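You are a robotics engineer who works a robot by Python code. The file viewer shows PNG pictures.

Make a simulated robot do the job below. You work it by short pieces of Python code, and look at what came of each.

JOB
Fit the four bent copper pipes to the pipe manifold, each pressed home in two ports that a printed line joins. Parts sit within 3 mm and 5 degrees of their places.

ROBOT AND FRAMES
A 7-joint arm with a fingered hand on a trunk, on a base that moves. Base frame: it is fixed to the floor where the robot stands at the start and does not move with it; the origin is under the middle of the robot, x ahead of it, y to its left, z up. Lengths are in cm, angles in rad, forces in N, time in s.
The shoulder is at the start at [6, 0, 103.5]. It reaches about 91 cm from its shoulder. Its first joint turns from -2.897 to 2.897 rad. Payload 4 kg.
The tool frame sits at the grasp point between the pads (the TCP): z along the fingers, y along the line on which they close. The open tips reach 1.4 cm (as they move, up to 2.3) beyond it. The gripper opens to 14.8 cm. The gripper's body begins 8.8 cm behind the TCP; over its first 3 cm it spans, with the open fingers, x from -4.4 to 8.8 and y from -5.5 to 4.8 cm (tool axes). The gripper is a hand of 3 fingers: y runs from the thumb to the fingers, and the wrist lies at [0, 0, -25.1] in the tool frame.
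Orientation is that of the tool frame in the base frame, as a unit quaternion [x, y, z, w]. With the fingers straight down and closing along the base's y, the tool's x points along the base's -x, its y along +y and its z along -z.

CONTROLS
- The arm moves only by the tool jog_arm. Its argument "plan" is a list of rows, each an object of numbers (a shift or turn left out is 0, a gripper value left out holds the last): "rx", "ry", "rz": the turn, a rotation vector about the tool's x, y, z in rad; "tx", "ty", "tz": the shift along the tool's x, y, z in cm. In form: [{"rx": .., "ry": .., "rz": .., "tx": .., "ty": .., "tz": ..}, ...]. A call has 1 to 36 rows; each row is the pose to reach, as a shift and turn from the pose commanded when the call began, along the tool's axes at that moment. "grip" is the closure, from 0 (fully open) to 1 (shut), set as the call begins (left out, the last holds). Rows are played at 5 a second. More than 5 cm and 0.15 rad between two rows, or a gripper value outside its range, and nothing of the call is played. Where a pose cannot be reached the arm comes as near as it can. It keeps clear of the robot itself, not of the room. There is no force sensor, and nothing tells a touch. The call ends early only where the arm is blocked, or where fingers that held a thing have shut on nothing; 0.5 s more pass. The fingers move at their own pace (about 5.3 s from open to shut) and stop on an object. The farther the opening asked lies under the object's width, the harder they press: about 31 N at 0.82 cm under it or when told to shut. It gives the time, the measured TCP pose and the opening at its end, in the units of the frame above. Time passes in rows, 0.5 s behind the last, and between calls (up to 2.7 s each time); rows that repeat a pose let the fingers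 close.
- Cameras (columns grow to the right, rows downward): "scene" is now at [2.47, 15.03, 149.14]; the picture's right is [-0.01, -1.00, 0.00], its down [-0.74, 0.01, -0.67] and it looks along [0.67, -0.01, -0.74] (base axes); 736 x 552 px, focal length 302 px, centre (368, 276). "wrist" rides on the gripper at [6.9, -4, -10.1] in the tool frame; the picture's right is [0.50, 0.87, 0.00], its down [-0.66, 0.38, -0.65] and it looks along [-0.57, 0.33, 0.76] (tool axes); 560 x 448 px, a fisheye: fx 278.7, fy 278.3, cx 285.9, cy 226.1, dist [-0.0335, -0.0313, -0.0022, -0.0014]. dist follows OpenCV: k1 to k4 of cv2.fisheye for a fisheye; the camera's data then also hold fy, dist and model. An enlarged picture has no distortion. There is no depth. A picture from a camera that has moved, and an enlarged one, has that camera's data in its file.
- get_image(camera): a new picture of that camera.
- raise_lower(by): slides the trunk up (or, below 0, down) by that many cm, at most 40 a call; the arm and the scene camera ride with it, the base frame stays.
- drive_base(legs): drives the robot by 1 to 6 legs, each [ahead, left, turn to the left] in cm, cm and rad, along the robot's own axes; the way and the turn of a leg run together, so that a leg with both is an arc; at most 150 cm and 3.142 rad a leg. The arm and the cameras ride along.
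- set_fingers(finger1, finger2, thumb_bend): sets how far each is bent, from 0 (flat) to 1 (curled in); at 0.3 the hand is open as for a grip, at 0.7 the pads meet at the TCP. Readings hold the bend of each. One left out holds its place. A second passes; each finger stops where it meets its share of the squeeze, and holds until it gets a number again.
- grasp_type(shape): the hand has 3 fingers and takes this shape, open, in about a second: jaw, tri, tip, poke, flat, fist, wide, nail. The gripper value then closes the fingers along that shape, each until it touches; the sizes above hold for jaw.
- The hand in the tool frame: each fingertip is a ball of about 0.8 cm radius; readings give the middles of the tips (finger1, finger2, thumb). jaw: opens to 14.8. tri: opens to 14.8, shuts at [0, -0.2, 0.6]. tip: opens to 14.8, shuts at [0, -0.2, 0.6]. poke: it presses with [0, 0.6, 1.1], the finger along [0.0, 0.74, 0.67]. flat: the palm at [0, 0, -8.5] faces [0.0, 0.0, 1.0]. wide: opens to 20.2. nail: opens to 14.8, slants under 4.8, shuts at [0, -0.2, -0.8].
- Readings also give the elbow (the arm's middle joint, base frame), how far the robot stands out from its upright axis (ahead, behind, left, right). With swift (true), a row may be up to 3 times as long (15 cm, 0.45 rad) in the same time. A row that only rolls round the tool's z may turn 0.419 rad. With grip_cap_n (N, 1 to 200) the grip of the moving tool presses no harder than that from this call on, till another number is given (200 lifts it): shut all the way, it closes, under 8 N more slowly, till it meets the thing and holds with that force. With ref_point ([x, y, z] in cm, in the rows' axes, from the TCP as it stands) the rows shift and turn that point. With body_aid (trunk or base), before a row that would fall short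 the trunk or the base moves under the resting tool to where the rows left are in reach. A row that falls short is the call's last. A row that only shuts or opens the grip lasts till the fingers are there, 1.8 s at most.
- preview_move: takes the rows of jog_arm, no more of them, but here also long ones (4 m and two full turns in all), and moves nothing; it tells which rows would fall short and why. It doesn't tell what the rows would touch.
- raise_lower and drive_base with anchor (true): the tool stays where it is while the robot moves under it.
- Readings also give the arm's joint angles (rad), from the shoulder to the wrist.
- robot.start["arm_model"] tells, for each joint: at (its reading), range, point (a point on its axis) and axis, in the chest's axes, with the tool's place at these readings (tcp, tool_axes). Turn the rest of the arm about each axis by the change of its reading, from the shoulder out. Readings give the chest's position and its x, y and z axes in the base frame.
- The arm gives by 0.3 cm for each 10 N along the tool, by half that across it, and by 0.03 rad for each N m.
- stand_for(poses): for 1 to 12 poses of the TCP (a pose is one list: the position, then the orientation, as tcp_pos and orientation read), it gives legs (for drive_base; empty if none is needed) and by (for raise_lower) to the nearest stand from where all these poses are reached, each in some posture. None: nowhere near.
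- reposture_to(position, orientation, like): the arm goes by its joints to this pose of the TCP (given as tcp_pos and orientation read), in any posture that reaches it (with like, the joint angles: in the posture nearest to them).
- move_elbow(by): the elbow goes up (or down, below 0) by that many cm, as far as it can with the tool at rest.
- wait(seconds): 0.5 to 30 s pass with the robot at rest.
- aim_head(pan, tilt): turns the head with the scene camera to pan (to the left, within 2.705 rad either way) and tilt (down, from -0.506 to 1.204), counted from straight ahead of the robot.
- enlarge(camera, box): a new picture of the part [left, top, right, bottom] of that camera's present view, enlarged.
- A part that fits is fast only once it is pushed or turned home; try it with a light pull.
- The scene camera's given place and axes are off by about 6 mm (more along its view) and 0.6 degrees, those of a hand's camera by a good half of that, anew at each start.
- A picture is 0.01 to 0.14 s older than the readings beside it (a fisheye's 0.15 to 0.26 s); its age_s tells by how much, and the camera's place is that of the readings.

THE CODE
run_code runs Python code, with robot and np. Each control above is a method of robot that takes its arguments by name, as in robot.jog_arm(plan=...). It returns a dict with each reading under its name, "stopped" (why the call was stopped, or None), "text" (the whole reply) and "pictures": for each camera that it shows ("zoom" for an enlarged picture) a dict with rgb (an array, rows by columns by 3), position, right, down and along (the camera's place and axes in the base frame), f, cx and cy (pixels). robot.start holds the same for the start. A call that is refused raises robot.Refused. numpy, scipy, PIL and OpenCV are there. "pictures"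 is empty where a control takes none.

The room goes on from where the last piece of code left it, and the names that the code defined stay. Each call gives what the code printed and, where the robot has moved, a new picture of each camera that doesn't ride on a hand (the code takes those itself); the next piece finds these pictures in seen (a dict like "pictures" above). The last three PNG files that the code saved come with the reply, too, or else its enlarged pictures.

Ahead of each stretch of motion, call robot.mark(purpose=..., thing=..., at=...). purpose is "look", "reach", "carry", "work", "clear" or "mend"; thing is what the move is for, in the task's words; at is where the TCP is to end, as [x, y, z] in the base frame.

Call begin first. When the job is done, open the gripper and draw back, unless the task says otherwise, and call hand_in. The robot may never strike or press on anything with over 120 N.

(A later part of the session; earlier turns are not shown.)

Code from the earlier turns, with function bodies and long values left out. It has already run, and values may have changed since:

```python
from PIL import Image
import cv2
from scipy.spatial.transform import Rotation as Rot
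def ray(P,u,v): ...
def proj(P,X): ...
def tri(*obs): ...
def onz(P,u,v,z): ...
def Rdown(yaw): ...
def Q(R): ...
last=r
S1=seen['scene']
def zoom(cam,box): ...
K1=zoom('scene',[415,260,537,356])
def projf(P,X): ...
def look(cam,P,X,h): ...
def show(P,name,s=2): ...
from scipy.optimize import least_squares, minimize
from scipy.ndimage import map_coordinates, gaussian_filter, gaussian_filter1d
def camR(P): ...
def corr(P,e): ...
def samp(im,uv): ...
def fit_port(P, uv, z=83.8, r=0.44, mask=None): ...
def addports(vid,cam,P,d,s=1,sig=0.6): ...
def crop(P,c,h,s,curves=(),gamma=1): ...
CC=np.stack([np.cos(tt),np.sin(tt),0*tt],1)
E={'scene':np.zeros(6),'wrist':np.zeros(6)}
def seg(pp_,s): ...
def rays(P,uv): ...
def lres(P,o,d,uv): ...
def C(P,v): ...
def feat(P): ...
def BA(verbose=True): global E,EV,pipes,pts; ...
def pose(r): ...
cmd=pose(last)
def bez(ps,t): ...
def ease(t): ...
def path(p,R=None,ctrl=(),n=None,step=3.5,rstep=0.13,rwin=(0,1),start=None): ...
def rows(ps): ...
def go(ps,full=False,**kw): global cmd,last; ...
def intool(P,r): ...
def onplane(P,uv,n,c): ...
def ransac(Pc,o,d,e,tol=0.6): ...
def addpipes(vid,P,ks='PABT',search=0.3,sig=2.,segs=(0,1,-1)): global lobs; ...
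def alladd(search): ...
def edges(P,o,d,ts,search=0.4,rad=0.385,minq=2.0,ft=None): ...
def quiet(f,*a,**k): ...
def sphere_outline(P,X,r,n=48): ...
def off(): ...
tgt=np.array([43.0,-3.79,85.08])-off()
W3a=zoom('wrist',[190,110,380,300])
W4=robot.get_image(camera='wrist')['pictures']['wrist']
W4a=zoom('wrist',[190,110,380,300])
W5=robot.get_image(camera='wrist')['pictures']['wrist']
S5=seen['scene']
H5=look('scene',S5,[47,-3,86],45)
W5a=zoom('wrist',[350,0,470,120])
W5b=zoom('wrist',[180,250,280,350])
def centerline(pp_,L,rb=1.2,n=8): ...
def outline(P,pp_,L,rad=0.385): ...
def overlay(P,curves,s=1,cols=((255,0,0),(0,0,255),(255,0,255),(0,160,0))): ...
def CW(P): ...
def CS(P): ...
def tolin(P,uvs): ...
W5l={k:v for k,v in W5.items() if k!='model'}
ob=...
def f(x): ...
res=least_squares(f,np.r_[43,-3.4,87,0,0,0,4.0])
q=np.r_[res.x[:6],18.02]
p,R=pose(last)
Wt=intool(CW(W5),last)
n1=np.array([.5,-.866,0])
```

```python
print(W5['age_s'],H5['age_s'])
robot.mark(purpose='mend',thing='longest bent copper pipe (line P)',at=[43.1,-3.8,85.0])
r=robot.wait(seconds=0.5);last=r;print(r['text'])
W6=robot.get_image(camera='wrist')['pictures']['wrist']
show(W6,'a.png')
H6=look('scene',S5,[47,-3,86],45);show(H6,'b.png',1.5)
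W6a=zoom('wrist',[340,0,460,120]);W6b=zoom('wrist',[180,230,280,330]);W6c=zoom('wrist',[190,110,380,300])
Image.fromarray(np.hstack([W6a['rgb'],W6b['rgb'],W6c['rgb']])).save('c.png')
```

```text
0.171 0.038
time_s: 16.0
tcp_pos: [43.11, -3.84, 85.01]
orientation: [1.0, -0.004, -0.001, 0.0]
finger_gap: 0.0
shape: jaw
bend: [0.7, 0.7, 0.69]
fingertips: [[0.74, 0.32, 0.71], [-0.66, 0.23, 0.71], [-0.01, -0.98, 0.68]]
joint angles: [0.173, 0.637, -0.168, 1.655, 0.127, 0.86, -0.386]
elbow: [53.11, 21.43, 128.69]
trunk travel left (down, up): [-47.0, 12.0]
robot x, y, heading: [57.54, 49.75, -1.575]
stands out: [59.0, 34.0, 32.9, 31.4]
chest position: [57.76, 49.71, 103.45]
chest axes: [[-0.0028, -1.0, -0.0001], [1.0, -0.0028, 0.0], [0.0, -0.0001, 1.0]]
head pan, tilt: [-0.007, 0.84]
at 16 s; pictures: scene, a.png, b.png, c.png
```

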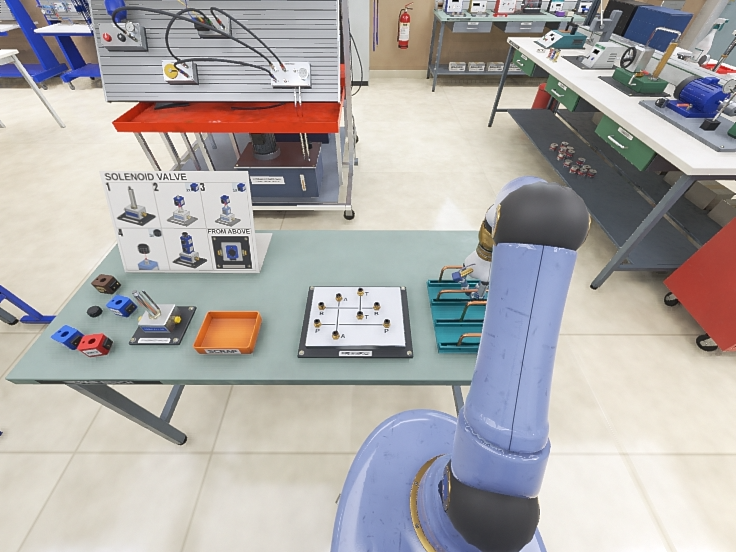

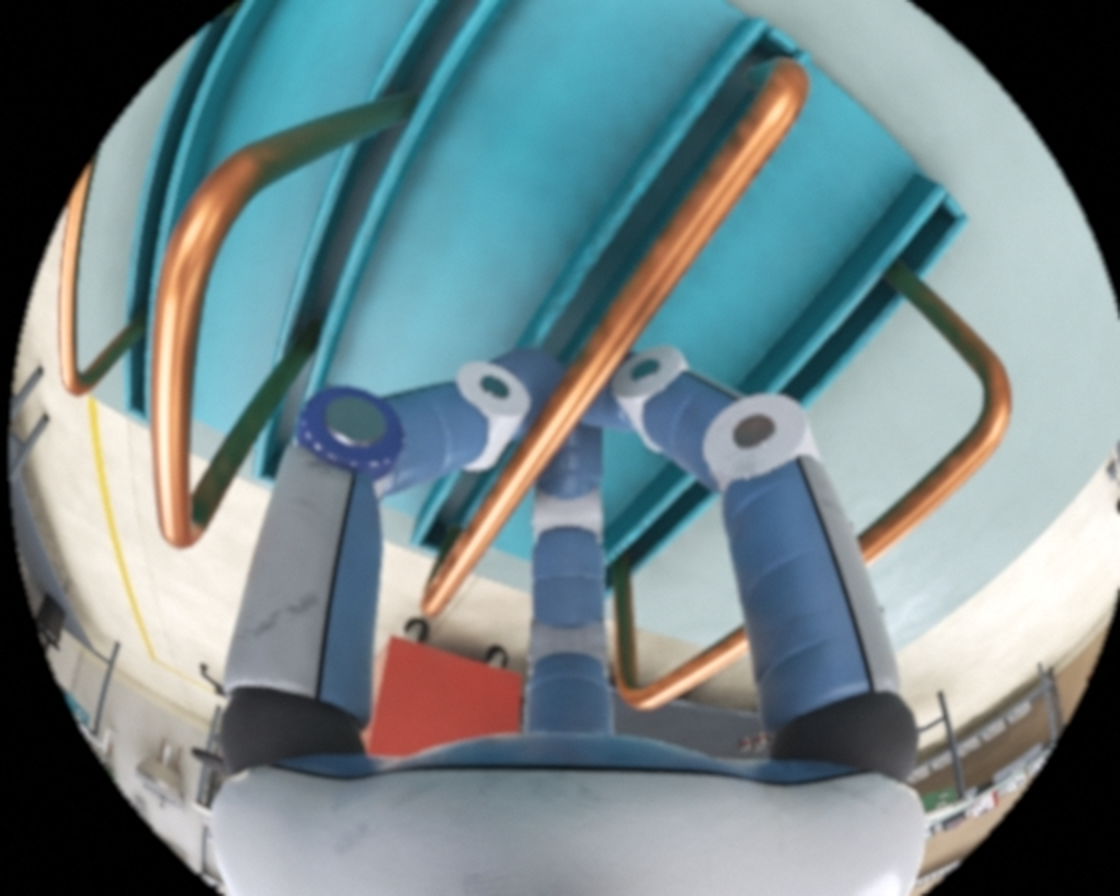

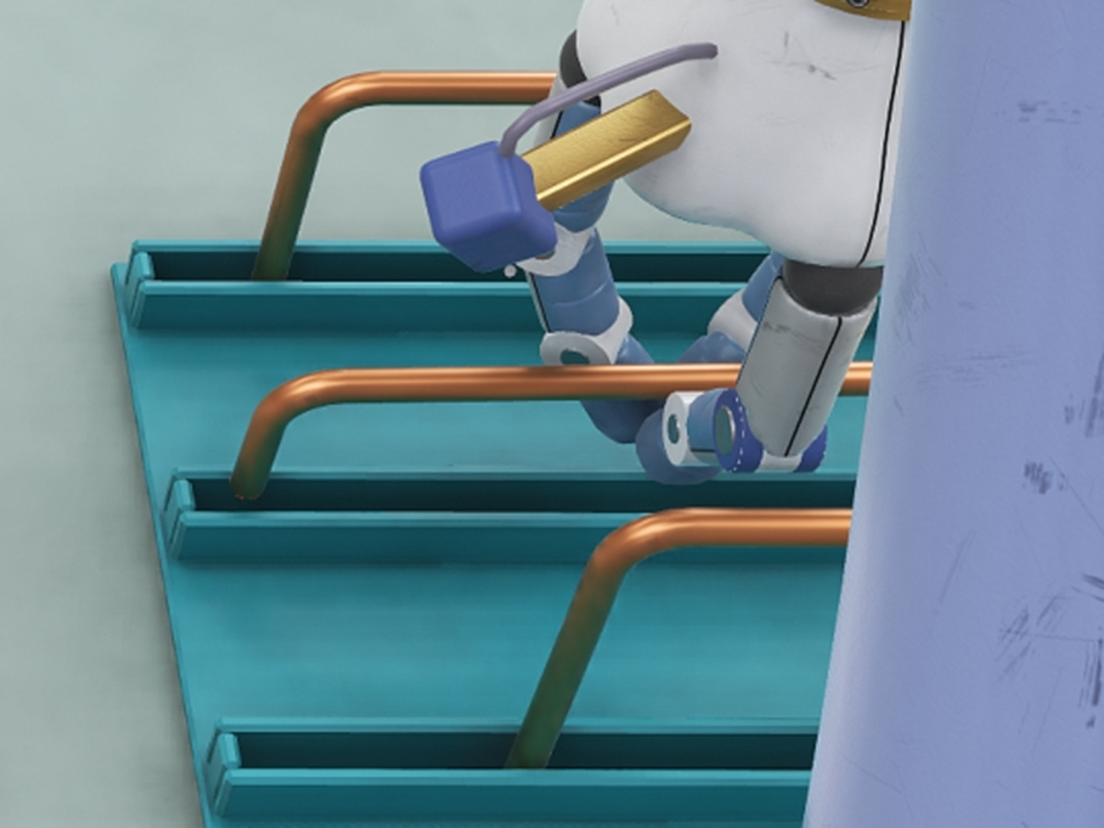

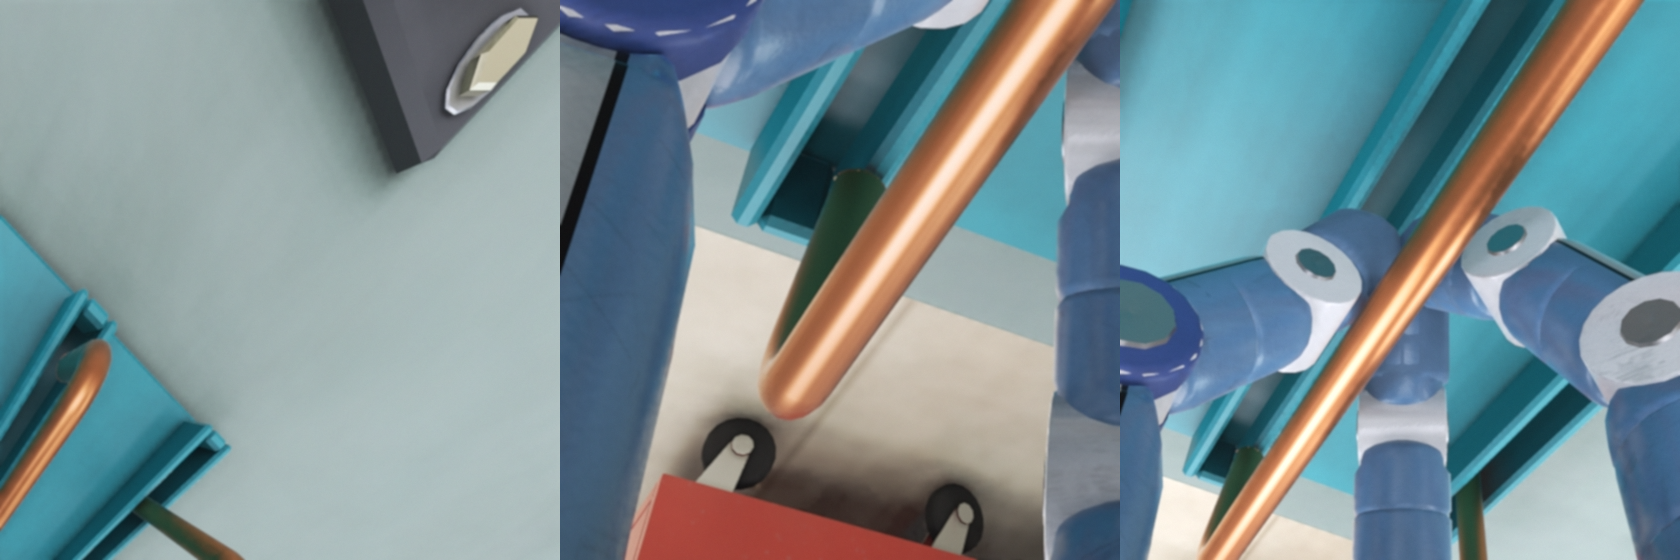

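```python
W6l={k:v for k,v in W6.items() if k!='model'}
ob=[(CW(W6l),0,tolin(W6,np.array([(727,170),(640,302),(540,437),(470,547)])/2)),(CS(H6),0,np.array([(400,385),(700,379)])/1.5),(CS(H6),1,np.array([(250,480),(265,430)])/1.5)]
def f(x):
    q=np.r_[x[:6],18.02];L=x[6]
    r=[lres(P,*seg(q,s),uv) for P,s,uv in ob]
    o,d=seg(q,1);r.append(proj(CS(H6),o+d*L)-np.array([246,488])/1.5)
    o,d=seg(q,-1);r.append(proj(CW(W6b),o+d*L)-np.array([861-560,187]))
    return np.concatenate(r)
res=least_squares(f,np.r_[43,-3.4,86,0,0,0,4.0]);print(res.x,res.fun)
q=np.r_[res.x[:6],18.02];p,R=pose(last);print('tool',R.T@(q[:3]-p))
for s in(1,-1):o,d=seg(q,s);print(o+d*res.x[6])
W6d=look('wrist',W6,[52,-3.5,82],25)
Image.fromarray(np.hstack([overlay(P,[outline(CW(P),q,res.x[6])]) for P in (W6d,W6b,W6c)])).save('a.png')
show(W6d,'b.png')
# channel rim height from the scene picture
Kc=C(K1,'s1')
for nm,uv,y in [('near wall top outer',(660,490),-3.39+0.9),('near wall top inner',(660,480),-3.39+.55),('near wall foot',(660,526),-3.39+.95),('far wall top inner',(660,448),-3.39-.55),('far wall top outer',(660,438),-3.39-.9)]:
    print(nm,onplane(Kc,np.array(uv)/2,[0,1,0],y))
```

```text
[43.16  -3.109 86.209 -0.187  0.019  0.01   4.916] [-1.166  1.706 -1.313  0.273  0.272 -0.114 -1.209  1.826 -0.825  0.17  -0.1    0.094]
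tool [ 0.042 -0.731 -1.199]
[52.08  -3.948 81.201]
[34.064 -4.103 81.559]
near wall top outer [43.375 -2.49  81.766]
near wall top inner [43.28  -2.84  81.708]
near wall foot [43.033 -2.44  80.356]
far wall top inner [42.992 -3.94  81.567]
far wall top outer [42.899 -4.29  81.521]
at 16 s; pictures: a.png, b.png
```

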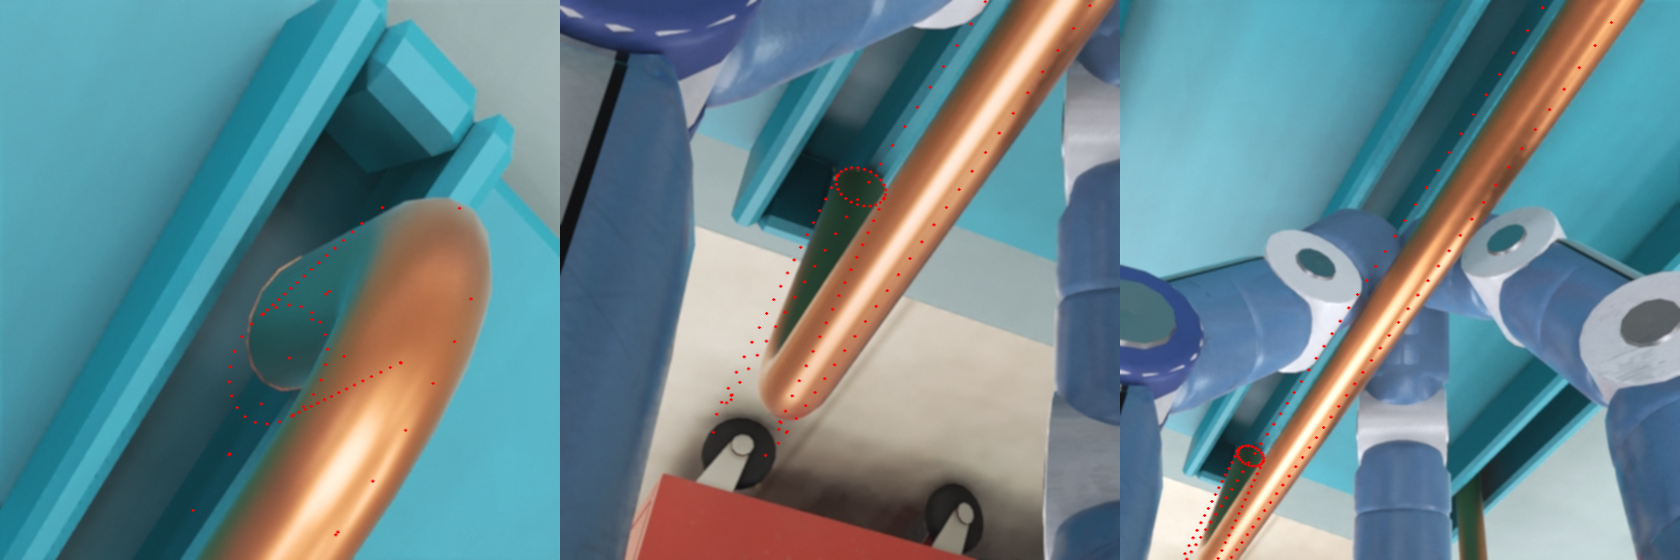

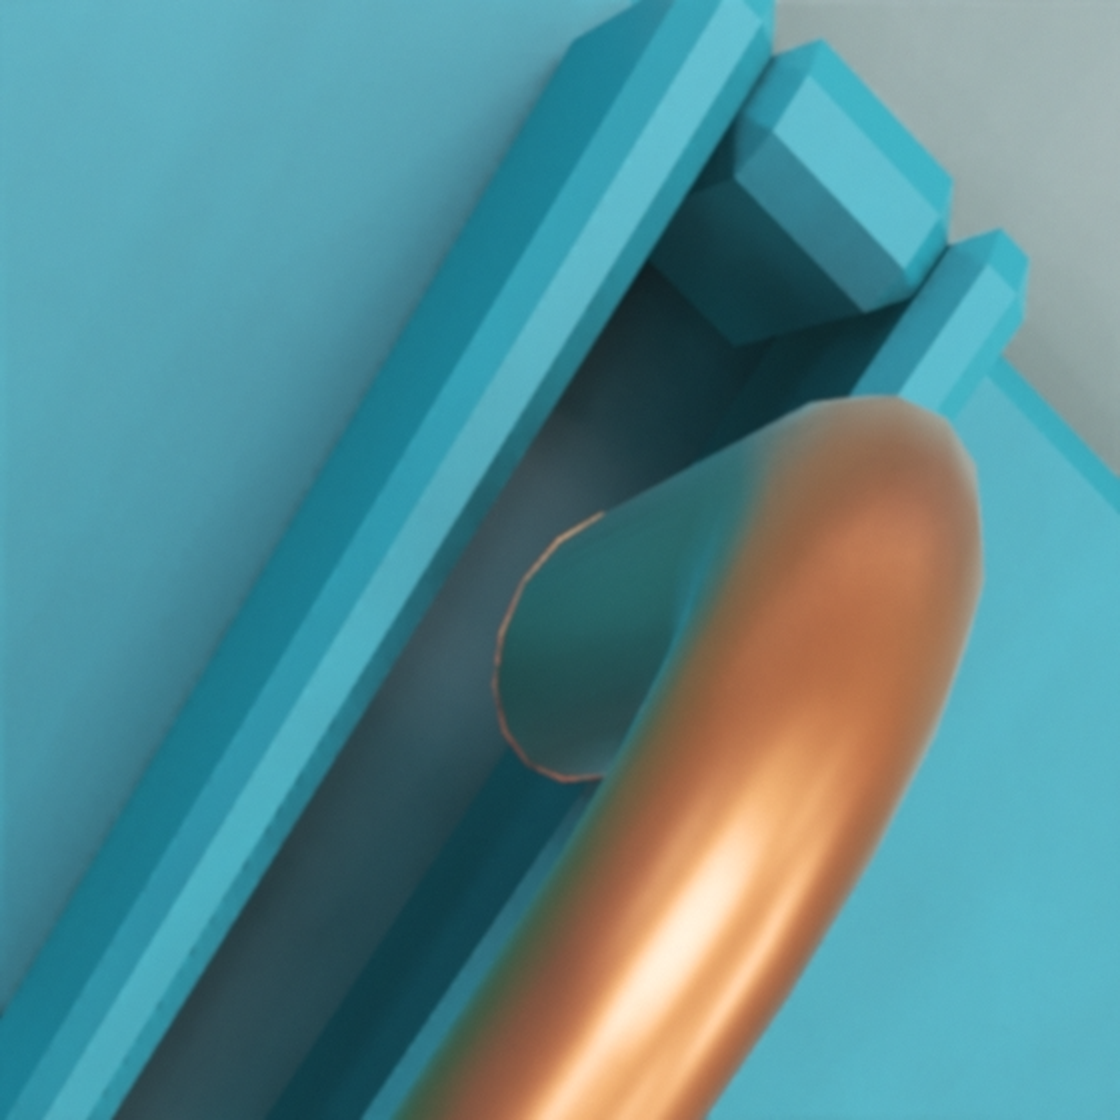

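```python
print(ray(W6,494/2,386/2)[1],ray(W6c,1315-1120,263)[1])
print(ray(W6,645/2,369/2)[1],ray(W6c,1506-1120,240)[1])
ob=[(CW(W6c),0,np.array([(1530-1120,112),(1400-1120,287),(1250-1120,495)])),(CS(H6),0,np.array([(400,385),(700,379)])/1.5),(CS(H6),1,np.array([(250,480),(265,430)])/1.5)]
def f(x):
    q=np.r_[x[:6],18.02];L=x[6]
    r=[lres(P,*seg(q,s),uv) for P,s,uv in ob]
    o,d=seg(q,1);r.append(proj(CS(H6),o+d*L)-np.array([246,488])/1.5)
    r.append((proj(CW(W6d),o+d*L)-np.array([600,645])/2)/5)
    o,d=seg(q,-1);r.append((proj(CW(W6b),o+d*L)-np.array([861-560,187]))/2)
    return np.concatenate(r)
res=least_squares(f,np.r_[43,-3.4,86,0,0,0,4.0]);print(res.x,res.fun)
q=np.r_[res.x[:6],18.02];p,R=pose(last);print('tool',R.T@(q[:3]-p))
for s in(1,-1):o,d=seg(q,s);print(o+d*res.x[6])
W6e=look('wrist',W6,o+d*4,20)
Image.fromarray(np.hstack([overlay(P,[outline(CW(P),q,res.x[6])]) for P in (W6d,W6b,W6c)])).save('a.png')
show((255*(W6e['rgb']/255)**.6).astype(np.uint8),'b.png')
```

```text
[-0.551 -0.153 -0.82 ] [-0.546 -0.173 -0.82 ]
[-0.396 -0.375 -0.838] [-0.395 -0.384 -0.835]
[43.165 -3.348 85.858 -0.123 -0.002  0.009  4.278] [ 4.881 -1.542 -5.475 -1.149  1.044 -2.894 -0.504 -1.07  -3.624 -2.066  3.161 -3.479 -2.615]
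tool [ 0.05  -0.493 -0.848]
[52.187 -3.786 81.628]
[34.168 -3.958 81.597]
at 16 s; pictures: a.png, b.png
```

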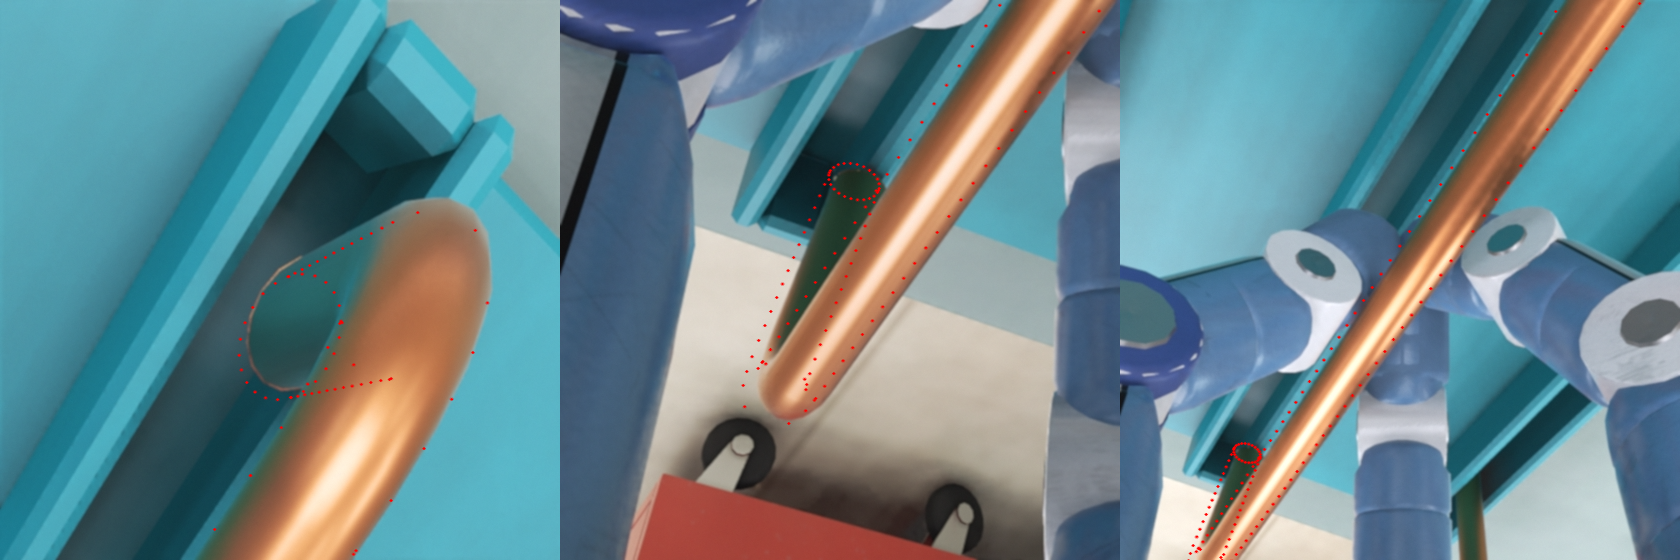

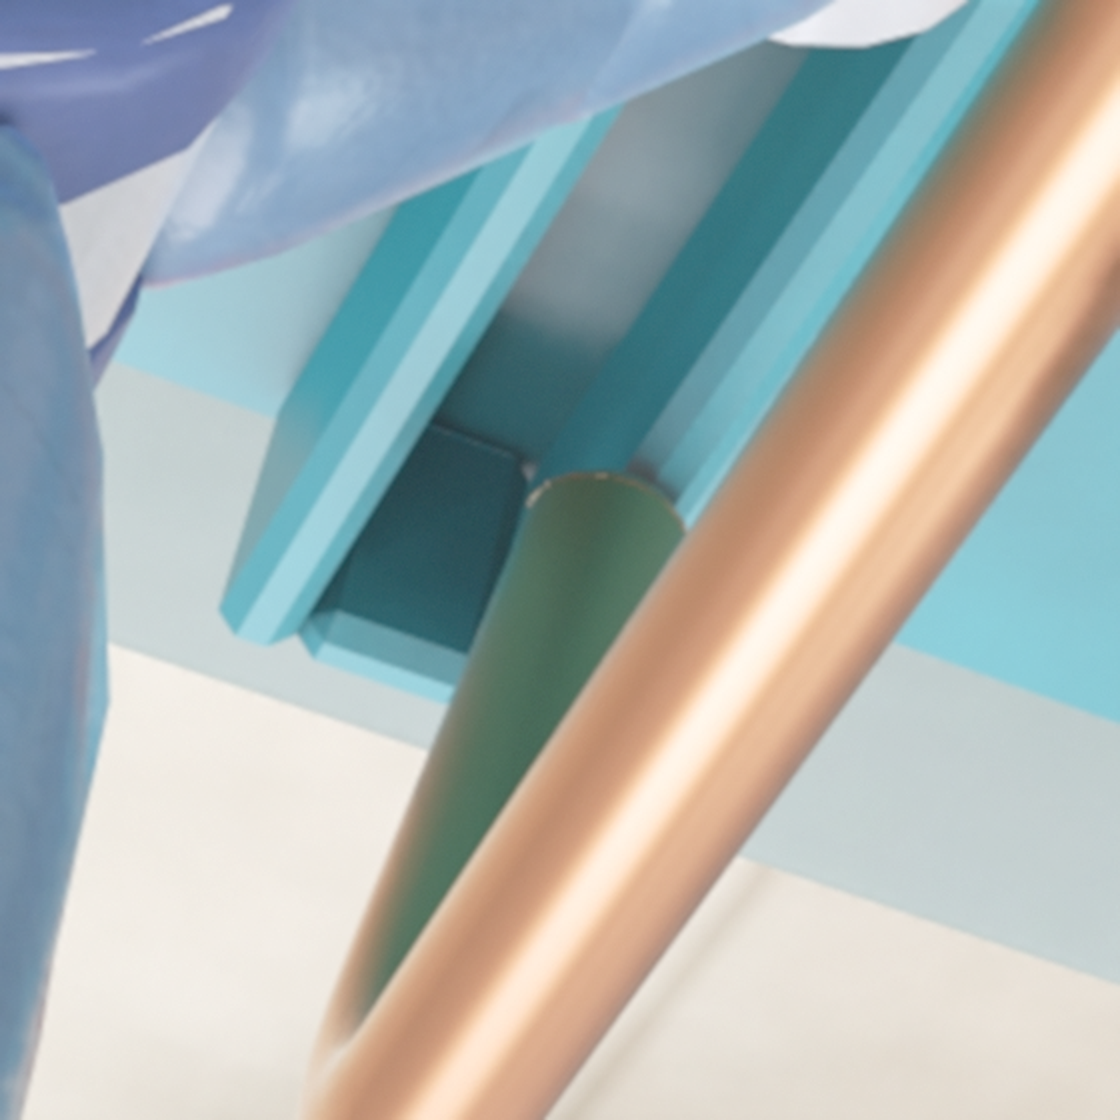

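```python
def moved(pivot,dp,rv,base=None):
    p0,R0=base or cmd;D=Rot.from_rotvec(rv).as_matrix();pv=np.array(pivot,float)-off()
    return pv+D@(p0-pv)+dp,D@R0
G0=cmd
p1,Rr=moved(q[:3],[-0.05,-0.04,0.25],[0.11,0,-0.012])
r=go([(cmd[0]+[0,0,0.2],cmd[1])]+path(p1,Rr,n=3,start=(cmd[0]+[0,0,0.2],cmd[1])))
W7=robot.get_image(camera='wrist')['pictures']['wrist']
W7d=look('wrist',W7,[52,-3.5,82],25);W7e=look('wrist',W7,[34,-3.5,83],25);W7c=zoom('wrist',[190,110,380,300])
H7=look('scene',S5,[47,-3,86],45);show(H7,'b.png',1.5)
Image.fromarray((255*(np.hstack([W7d['rgb'],W7e['rgb'],W7c['rgb']])/255)**.7).astype(np.uint8)).save('a.png')
```

```text
stopped in row 1: the held thing left the tool; the commanded pose is now the measured one time_s: 16.7
tcp_pos: [43.11, -3.84, 85.01]
orientation: [1.0, -0.004, -0.001, 0.0]
finger_gap: 0.0
shape: jaw
bend: [0.7, 0.7, 0.7]
fingertips: [[0.6, 0.26, 0.68], [-0.56, 0.29, 0.7], [-0.05, -0.87, 0.59]]
joint angles: [0.173, 0.637, -0.168, 1.655, 0.127, 0.86, -0.386]
elbow: [53.11, 21.43, 128.69]
joints allow a turn about the tool's z of: [4.014, -3.491]
trunk travel left (down, up): [-47.0, 12.0]
robot x, y, heading: [57.54, 49.75, -1.575]
stands out: [59.0, 34.0, 32.9, 31.4]
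chest position: [57.76, 49.71, 103.45]
chest axes: [[-0.0028, -1.0, -0.0001], [1.0, -0.0028, 0.0], [0.0, -0.0001, 1.0]]
head pan, tilt: [-0.007, 0.84]
stopped in row 1: the held thing left the tool; the commanded pose is now the measured one
t 16.7 tcp [43.11 -3.84 85.01] err [ 0.085 -0.217 -0.311] rot err [-0.113  0.001  0.012] gap 0.0 [[0.6, 0.26, 0.68], [-0.56, 0.29, 0.7], [-0.05, -0.87, 0.59]] [0.7, 0.7, 0.7]
["joints allow a turn about the tool's z of: [4.014, -3.491]", 'stopped in row 1: the held thing left the tool; the commanded pose is now the measured one']
at 17 s; pictures: scene, b.png, a.png
```

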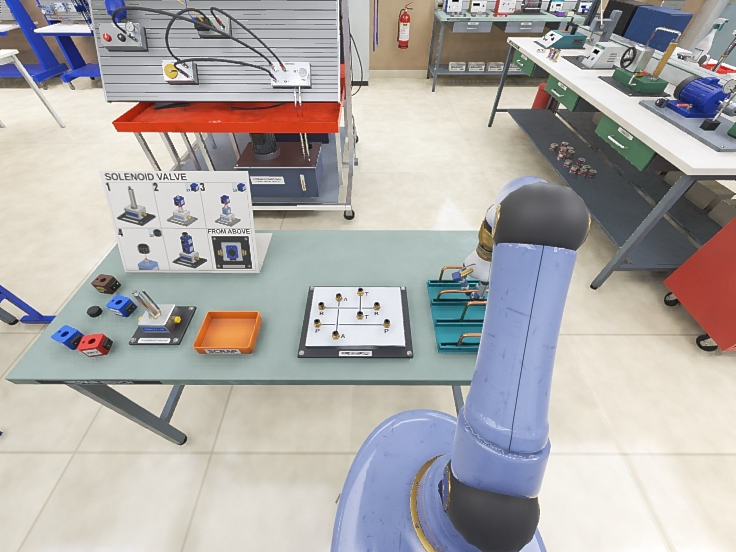

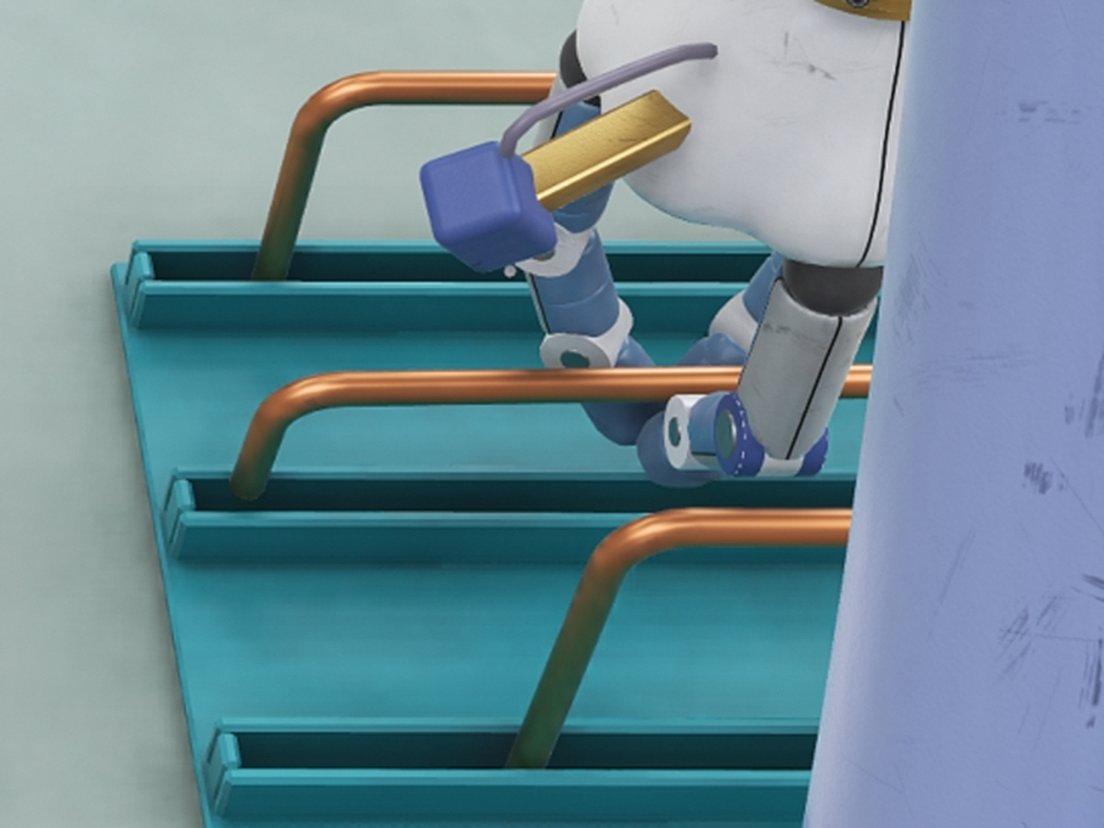

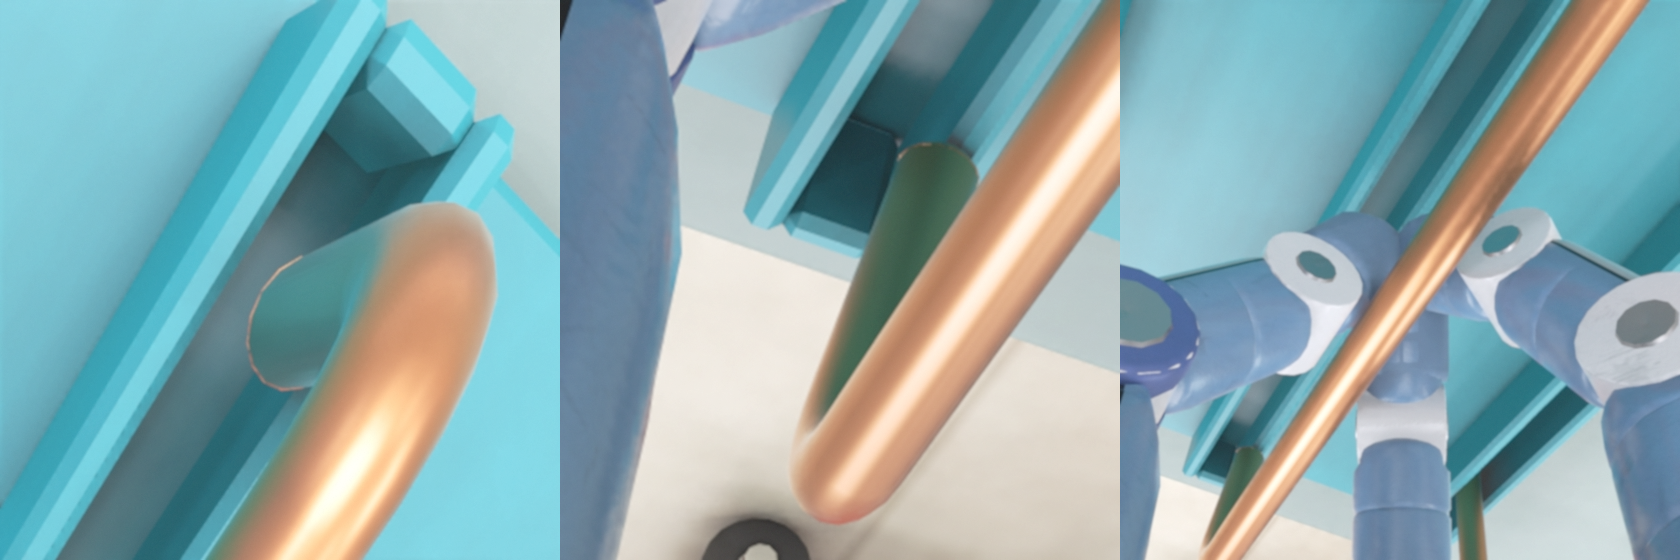

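```python
def go(ps,full=False,**kw):
    global cmd,last
    r=robot.jog_arm(plan=rows(ps),**kw);last=r;cmd=ps[-1]
    p,R=pose(r)
    if full:print(r['text'])
    if r['stopped']:
        print('STOPPED',r['stopped']);cmd=(p,R)
    print('t',r['time_s'],'tcp',p,'err',p-cmd[0],'rot err',Rot.from_matrix(R@cmd[1].T).as_rotvec(),'gap',r['finger_gap'],r['fingertips'],r['bend'])
    extra=[l for l in r['text'].split('\n') if l.split(':')[0] not in robot.start and not l.startswith('joints allow')]
    if extra:print(extra)
    return r
cmd=pose(last);G0=cmd
p1,Rr=moved(q[:3],[-0.05,0.0,0.25],[0.10,0,-0.012])
r=go([(cmd[0]+[0,0,0.2],cmd[1])]+path(p1,Rr,n=3,start=(cmd[0]+[0,0,0.2],cmd[1])))
W7=robot.get_image(camera='wrist')['pictures']['wrist']
W7d=look('wrist',W7,[52,-3.5,82],25);W7e=look('wrist',W7,[34,-3.5,83],25);W7c=zoom('wrist',[190,110,380,300])
H7=look('scene',S5,[47,-3,86],45);show(H7,'b.png',1.5)
Image.fromarray((255*(np.hstack([W7d['rgb'],W7e['rgb'],W7c['rgb']])/255)**.7).astype(np.uint8)).save('a.png')
```

```text
t 18.0 tcp [43.02 -3.84 85.31] err [-0.035 -0.088  0.095] rot err [-0.006  0.002  0.002] gap 0.0 [[0.6, 0.26, 0.68], [-0.56, 0.29, 0.7], [-0.05, -0.87, 0.59]] [0.7, 0.7, 0.7]
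at 18 s; pictures: scene, b.png, a.png
```

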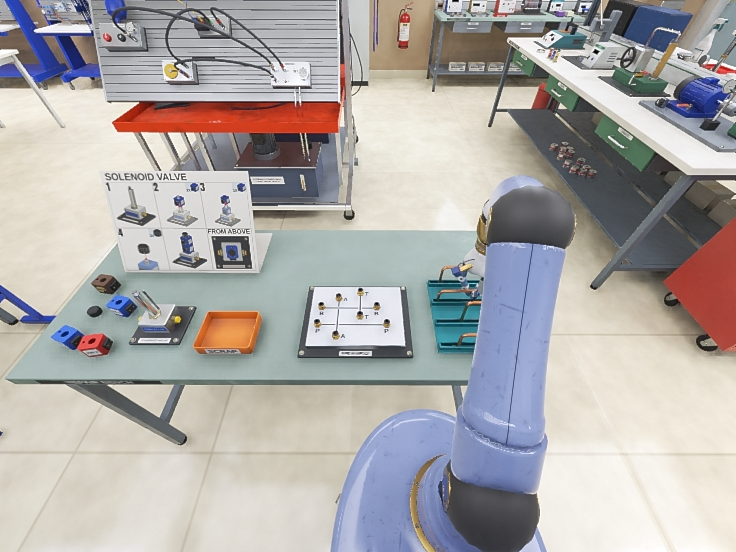

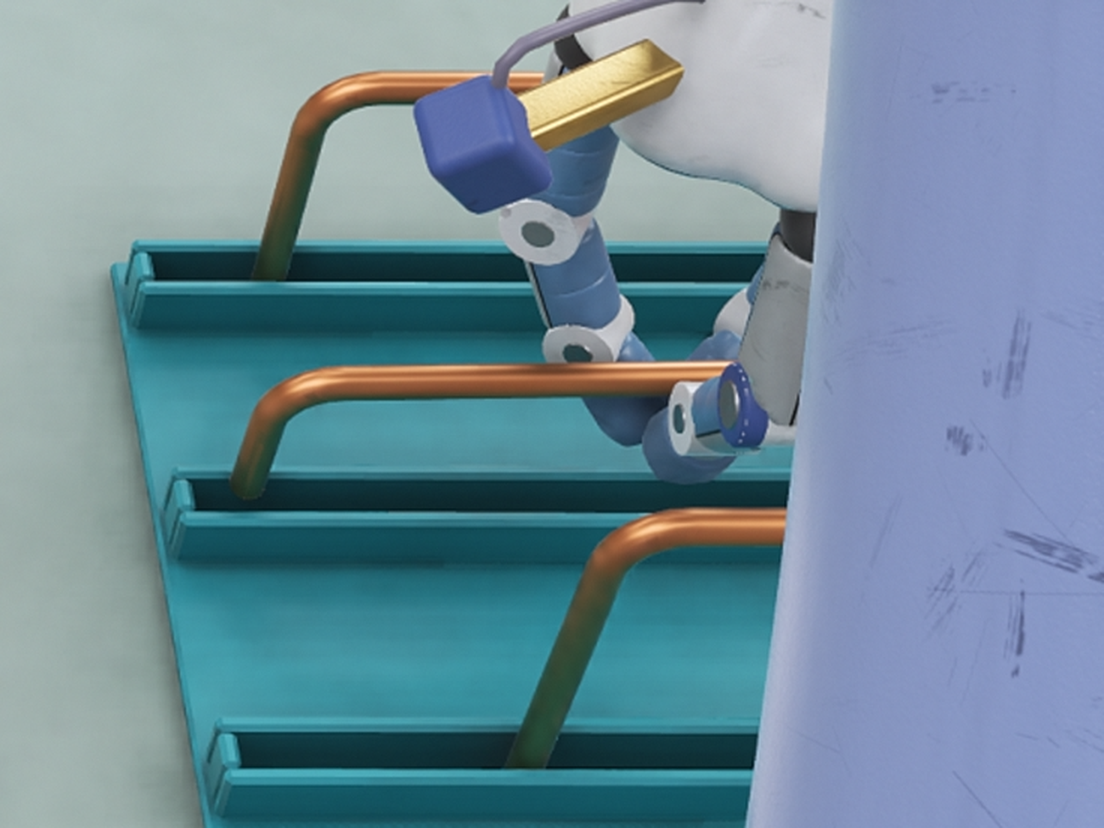

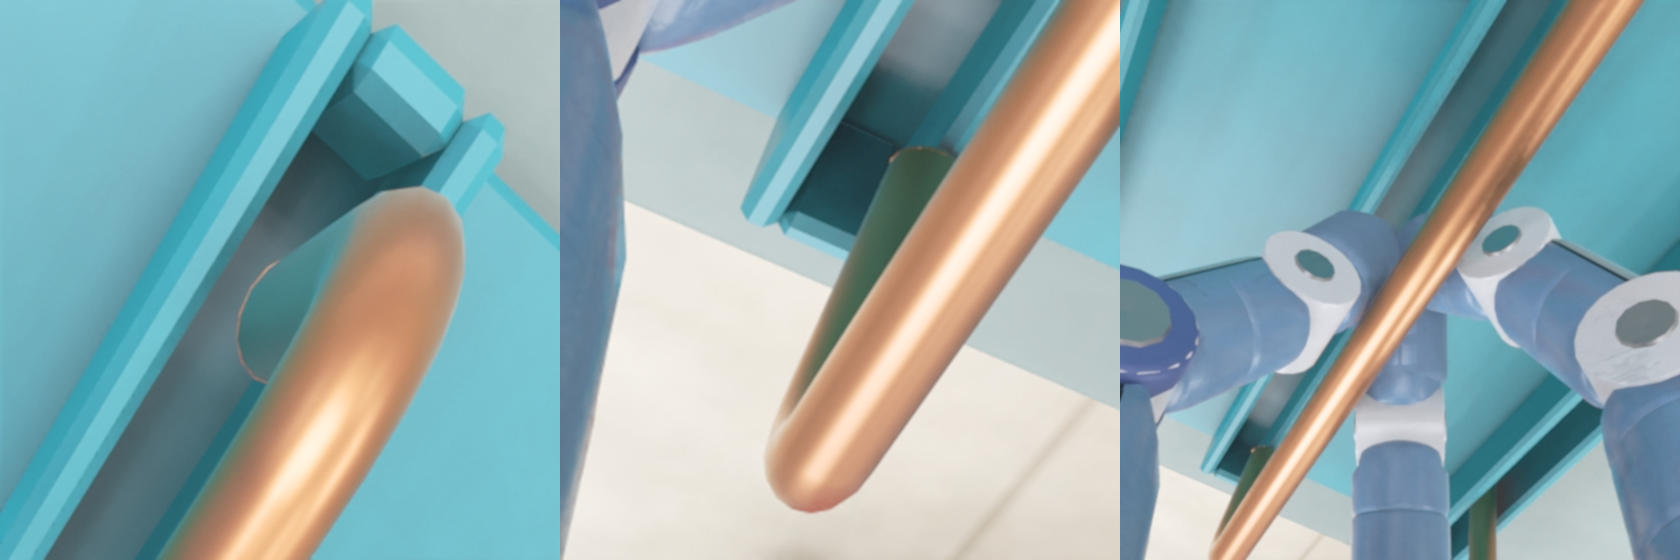

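```python
RAD=0.385;RB=1.2
def local_pts(span,L):
    s=span/2;a=np.linspace(0,np.pi/2,7)[1:-1]
    half=[[x,0,0,1,0,0,0] for x in np.arange(0.2,s-RB,0.4)]+[[s-RB+RB*np.sin(t),0,-RB+RB*np.cos(t),np.cos(t),0,-np.sin(t),1] for t in a]+[[s,0,-z,0,0,-1,2] for z in np.linspace(RB+.1,L-0.15,int((L-RB)/0.2))]
    half=np.array(half);return np.vstack([(half*[-1,1,1,-1,1,1,1])[::-1],half])
def sil(P,q,L,L0=None,rad=None):
    rad=rad or RAD
    lp=local_pts(q[6],L0 or L);R=Rot.from_rotvec(q[3:6]).as_matrix()
    c=q[:3]+lp[:,:3]@R.T;t=lp[:,3:6]@R.T;n=np.cross(c-P['position'],t);n/=np.linalg.norm(n,axis=1)[:,None]
    X=[c+n*rad,c-n*rad];T=[t,t];N=[n,-n];kind=[lp[:,6],lp[:,6]];lx=[lp[:,0],lp[:,0]]
    for s in(1,-1):
        e=q[:3]+R@np.array([s*q[6]/2,0,-L]);X.append(e+(rad-0.01)*CC@R.T);N.append(CC@R.T);T.append(np.cross([0,0,1],CC)@R.T);kind.append(np.full(len(CC),3));lx.append(np.full(len(CC),s*q[6]/2))
    return np.vstack(X),np.vstack(T),np.vstack(N),np.concatenate(kind),np.concatenate(lx)
def match(P,q,L,search,zmin=None,xmin=0):
    X,T,N,kind,lx=sil(P,q,L);H,W=P['rgb'].shape[:2];im=feat(P)
    ok=(X-P['position'])@P['along']>1
    uv=proj(P,X);tv=proj(P,X+T*.01)-uv;tv/=np.linalg.norm(tv,axis=1)[:,None]+1e-12;nv=np.c_[-tv[:,1],tv[:,0]]
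    sc=((proj(P,X+N*.01)-uv)*nv).sum(1)/.01;nv*=np.sign(sc)[:,None]
    v=X-P['position'];D=np.linalg.norm(v,axis=1);v/=D[:,None]
    m=np.cross(v,T);m/=np.linalg.norm(m,axis=1)[:,None];sc=np.abs(((proj(P,X+m*.01)-uv)*nv).sum(1)/.01)
    ok&=(uv[:,0]>4)&(uv[:,0]<W-4)&(uv[:,1]>4)&(uv[:,1]<H-4)&(np.abs(lx)>=xmin)
    ok&=(kind!=3)|((N*v).sum(1)<-0.03)
    if zmin is not None:ok&=X[:,2]>zmin
    lp=local_pts(q[6],L);R=Rot.from_rotvec(q[3:6]).as_matrix();c=q[:3]+lp[:,:3]@R.T
    dist=np.linalg.norm(np.cross((c-P['position'])[None],v[:,None]),axis=2);far=np.linalg.norm(c[None]-X[:,None],axis=2)>1.0
    same=(lp[None,:,6]==np.minimum(kind,2)[:,None])&((lp[None,:,0]*lx[:,None]>0)|(kind[:,None]==0))
    ok&=~((dist<RAD*1.05)&far&~same).any(1)
    out=[]
    for i in np.where(ok)[0]:
        h=max(2.0,search*sc[i]);st=max(0.25,sc[i]/200);pad=max(4,0.15*sc[i]);ss=np.arange(-h-pad,h+pad,st)
        pr=samp(im,uv[i]+ss[:,None,None]*nv[i]+np.array([-1,0,1.])[None,:,None]*tv[i]).mean(1)
        lg=np.log(pr+60);F=np.c_[lg.mean(1),lg[:,0]-lg[:,2],lg[:,1]-lg[:,2]]*100
        g=np.linalg.norm(gaussian_filter1d(F,max(0.75/st,1.2),axis=0,order=1)/st,axis=1)
        w=g*(np.abs(ss)<=h)*np.exp(-0.5*(ss/h/1.0)**2);j=np.argmax(w)
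        while 0<j<len(g)-1 and max(g[j-1],g[j+1])>g[j]:j+=1 if g[j+1]>g[j-1] else -1
        if abs(ss[j])>h or g[j]<2.0:continue
        ci=samp(im,uv[i]+(ss[j]-np.array([.12,.2,.3])[:,None]*sc[i])*nv[i]).mean(0)
        if ci[2]>ci[1]+2 or (ci[0]<ci[2]+12 and ci.mean()>120):continue
        out.append([i,*(uv[i]+ss[j]*nv[i]),*nv[i],sc[i],kind[i]])
    return np.array(out).reshape(-1,7)
def fitpipe(Ps,q,L,freeL=False,searches=(.35,.2,.1,.06),zmin=None,prior=None,draw='a.png',xmin=0,s=1):
    q=np.array(q,float);rad=RAD
    for se in searches:
        ms=[match(P,q,L,se,zmin,xmin) for P in Ps];q0=q.copy();L0=L
        def f(x):
            qq=np.r_[x[:6],q0[6]];r=[(x[:6]-q0[:6])/[1,1,1,.2,.1,.1],[(x[6]-L0)/(1 if freeL else 1e-4)],(x[7:]-RAD)/0.01]
            if prior is not None:r.append(prior(qq))
            for k,(P,m) in enumerate(zip(Ps,ms)):
                if not len(m):continue
                X=sil(P,qq,x[6],L0,x[7+k])[0][m[:,0].astype(int)]
                r.append(((proj(P,X)-m[:,1:3])*m[:,3:5]).sum(1)/m[:,5]/np.where(m[:,6]==1,0.08,0.02))
            return np.concatenate(r)
        res=least_squares(f,np.r_[q[:6],L,[RAD]*len(Ps)],loss='cauchy',f_scale=max(1,se/0.06),x_scale=np.r_[1,1,1,.2,.1,.1,1 if freeL else 1e-3,[.1]*len(Ps)])
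        q[:6]=res.x[:6];L=res.x[6] if freeL else L0
    sd=np.sqrt(np.diag(np.linalg.pinv(res.jac.T@res.jac)))
    print('pipe',q[:6],'L %.3f'%L,'rad',res.x[7:],'n',[len(m) for m in ms],'med',round(float(np.median(np.abs(res.fun))),2),'sd',sd[:7])
    for s_ in(1,-1):o,d=seg(q,s_);print('  tip',s_,o+d*L)
    p,R=pose(last);print('  in tool',R.T@(q[:3]-p),Rot.from_matrix(R.T@Rot.from_rotvec(q[3:6]).as_matrix()@np.diag([1,-1,-1])).as_rotvec())
    if draw:mosaic([overlay(P,[outline(P,q,L),m[:,1:3]],s) for P,m in zip(Ps,ms)],draw)
    return q,L
def mosaic(ims,name,wmax=1900):
    rws=[[]];w=0
    for im in ims:
        if w+im.shape[1]>wmax and rws[-1]:rws.append([]);w=0
        rws[-1].append(im);w+=im.shape[1]
    Wd=max(sum(i.shape[1] for i in r) for r in rws);Ht=sum(max(i.shape[0] for i in r) for r in rws)
    o=np.zeros((Ht,Wd,3),np.uint8);y=0
    for r in rws:
        x=0
        for i in r:o[y:y+i.shape[0],x:x+i.shape[1]]=i;x+=i.shape[1]
        y+=max(i.shape[0] for i in r)
    Image.fromarray(o).save(name)
q7,L7=fitpipe([CW(W7c),CW(W7d),CW(W7e),CS(H7)],[43.2,-3.5,85.8,-0.08,0,0.009,18.01],4.1,freeL=True)
```

```text
pipe [43.153 -3.524 85.723 -0.053 -0.003  0.014] L 4.051 rad [0.381 0.425 0.386 0.385] n [84, 17, 45, 92] med 0.31 sd [0.007 0.005 0.012 0.004 0.002 0.001 0.024]
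  tip 1 [52.17  -3.611 81.698]
  tip -1 [34.162 -3.863 81.656]
  in tool [ 0.126 -0.356 -0.382] [-0.147  0.007 -0.032]
at 18 s; pictures: a.png
```

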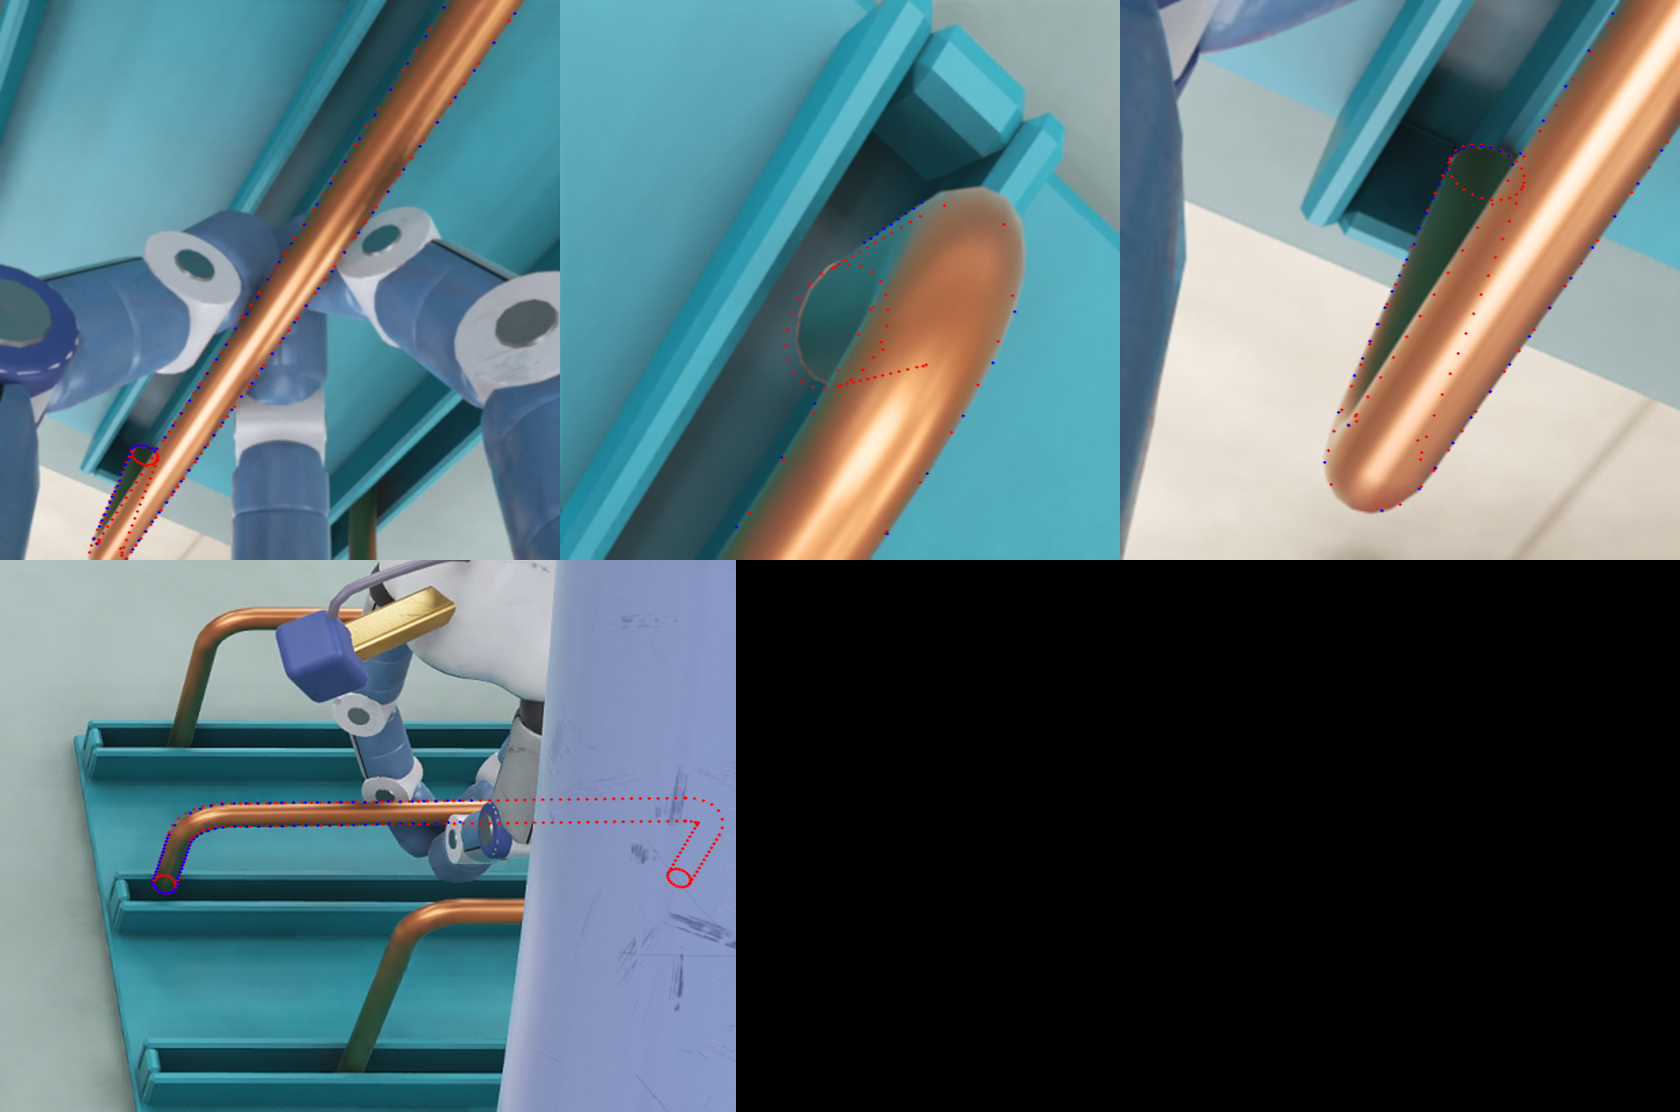

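```python
p1,Rr=moved(q7[:3],[-0.1,0.33,0.3],[0.0,0,-0.02])
r=go([(cmd[0]+[0,0,0.25],cmd[1])]+path(p1,Rr,n=2,start=(cmd[0]+[0,0,0.25],cmd[1])))
def rackshots(y,span,zb):
    W=robot.get_image(camera='wrist')['pictures']['wrist']
    return [CW(zoom('wrist',[190,110,380,300])),CW(look('wrist',W,[43+span/2,y,zb-3],35)),CW(look('wrist',W,[43-span/2,y,zb-2.5],28)),CS(look('scene',S5,[47,y,zb],45))]
Ps=rackshots(-3.4,18,85.8)
q8,L8=fitpipe(Ps,q7+[-0.1,0.25,0.2,0,0,-0.01,0],4.02)
```

```text
t 19.1 tcp [42.93 -3.39 85.57] err [-0.018  0.029  0.055] rot err [-0.006  0.001 -0.002] gap 0.0 [[0.51, 0.3, 0.58], [-0.48, 0.22, 0.5], [0.0, -0.67, 0.53]] [0.71, 0.71, 0.71]
pipe [43.026 -3.368 85.961  0.004  0.031 -0.004] L 4.020 rad [0.385 0.406 0.39  0.388] n [88, 36, 51, 90] med 0.49 sd [0.006 0.005 0.009 0.002 0.001 0.    0.   ]
  tip 1 [51.9   -3.389 81.661]
  tip -1 [33.899 -3.312 82.224]
  in tool [ 0.093 -0.063 -0.387] [-0.09  -0.029 -0.036]
at 19 s; pictures: scene, a.png
```

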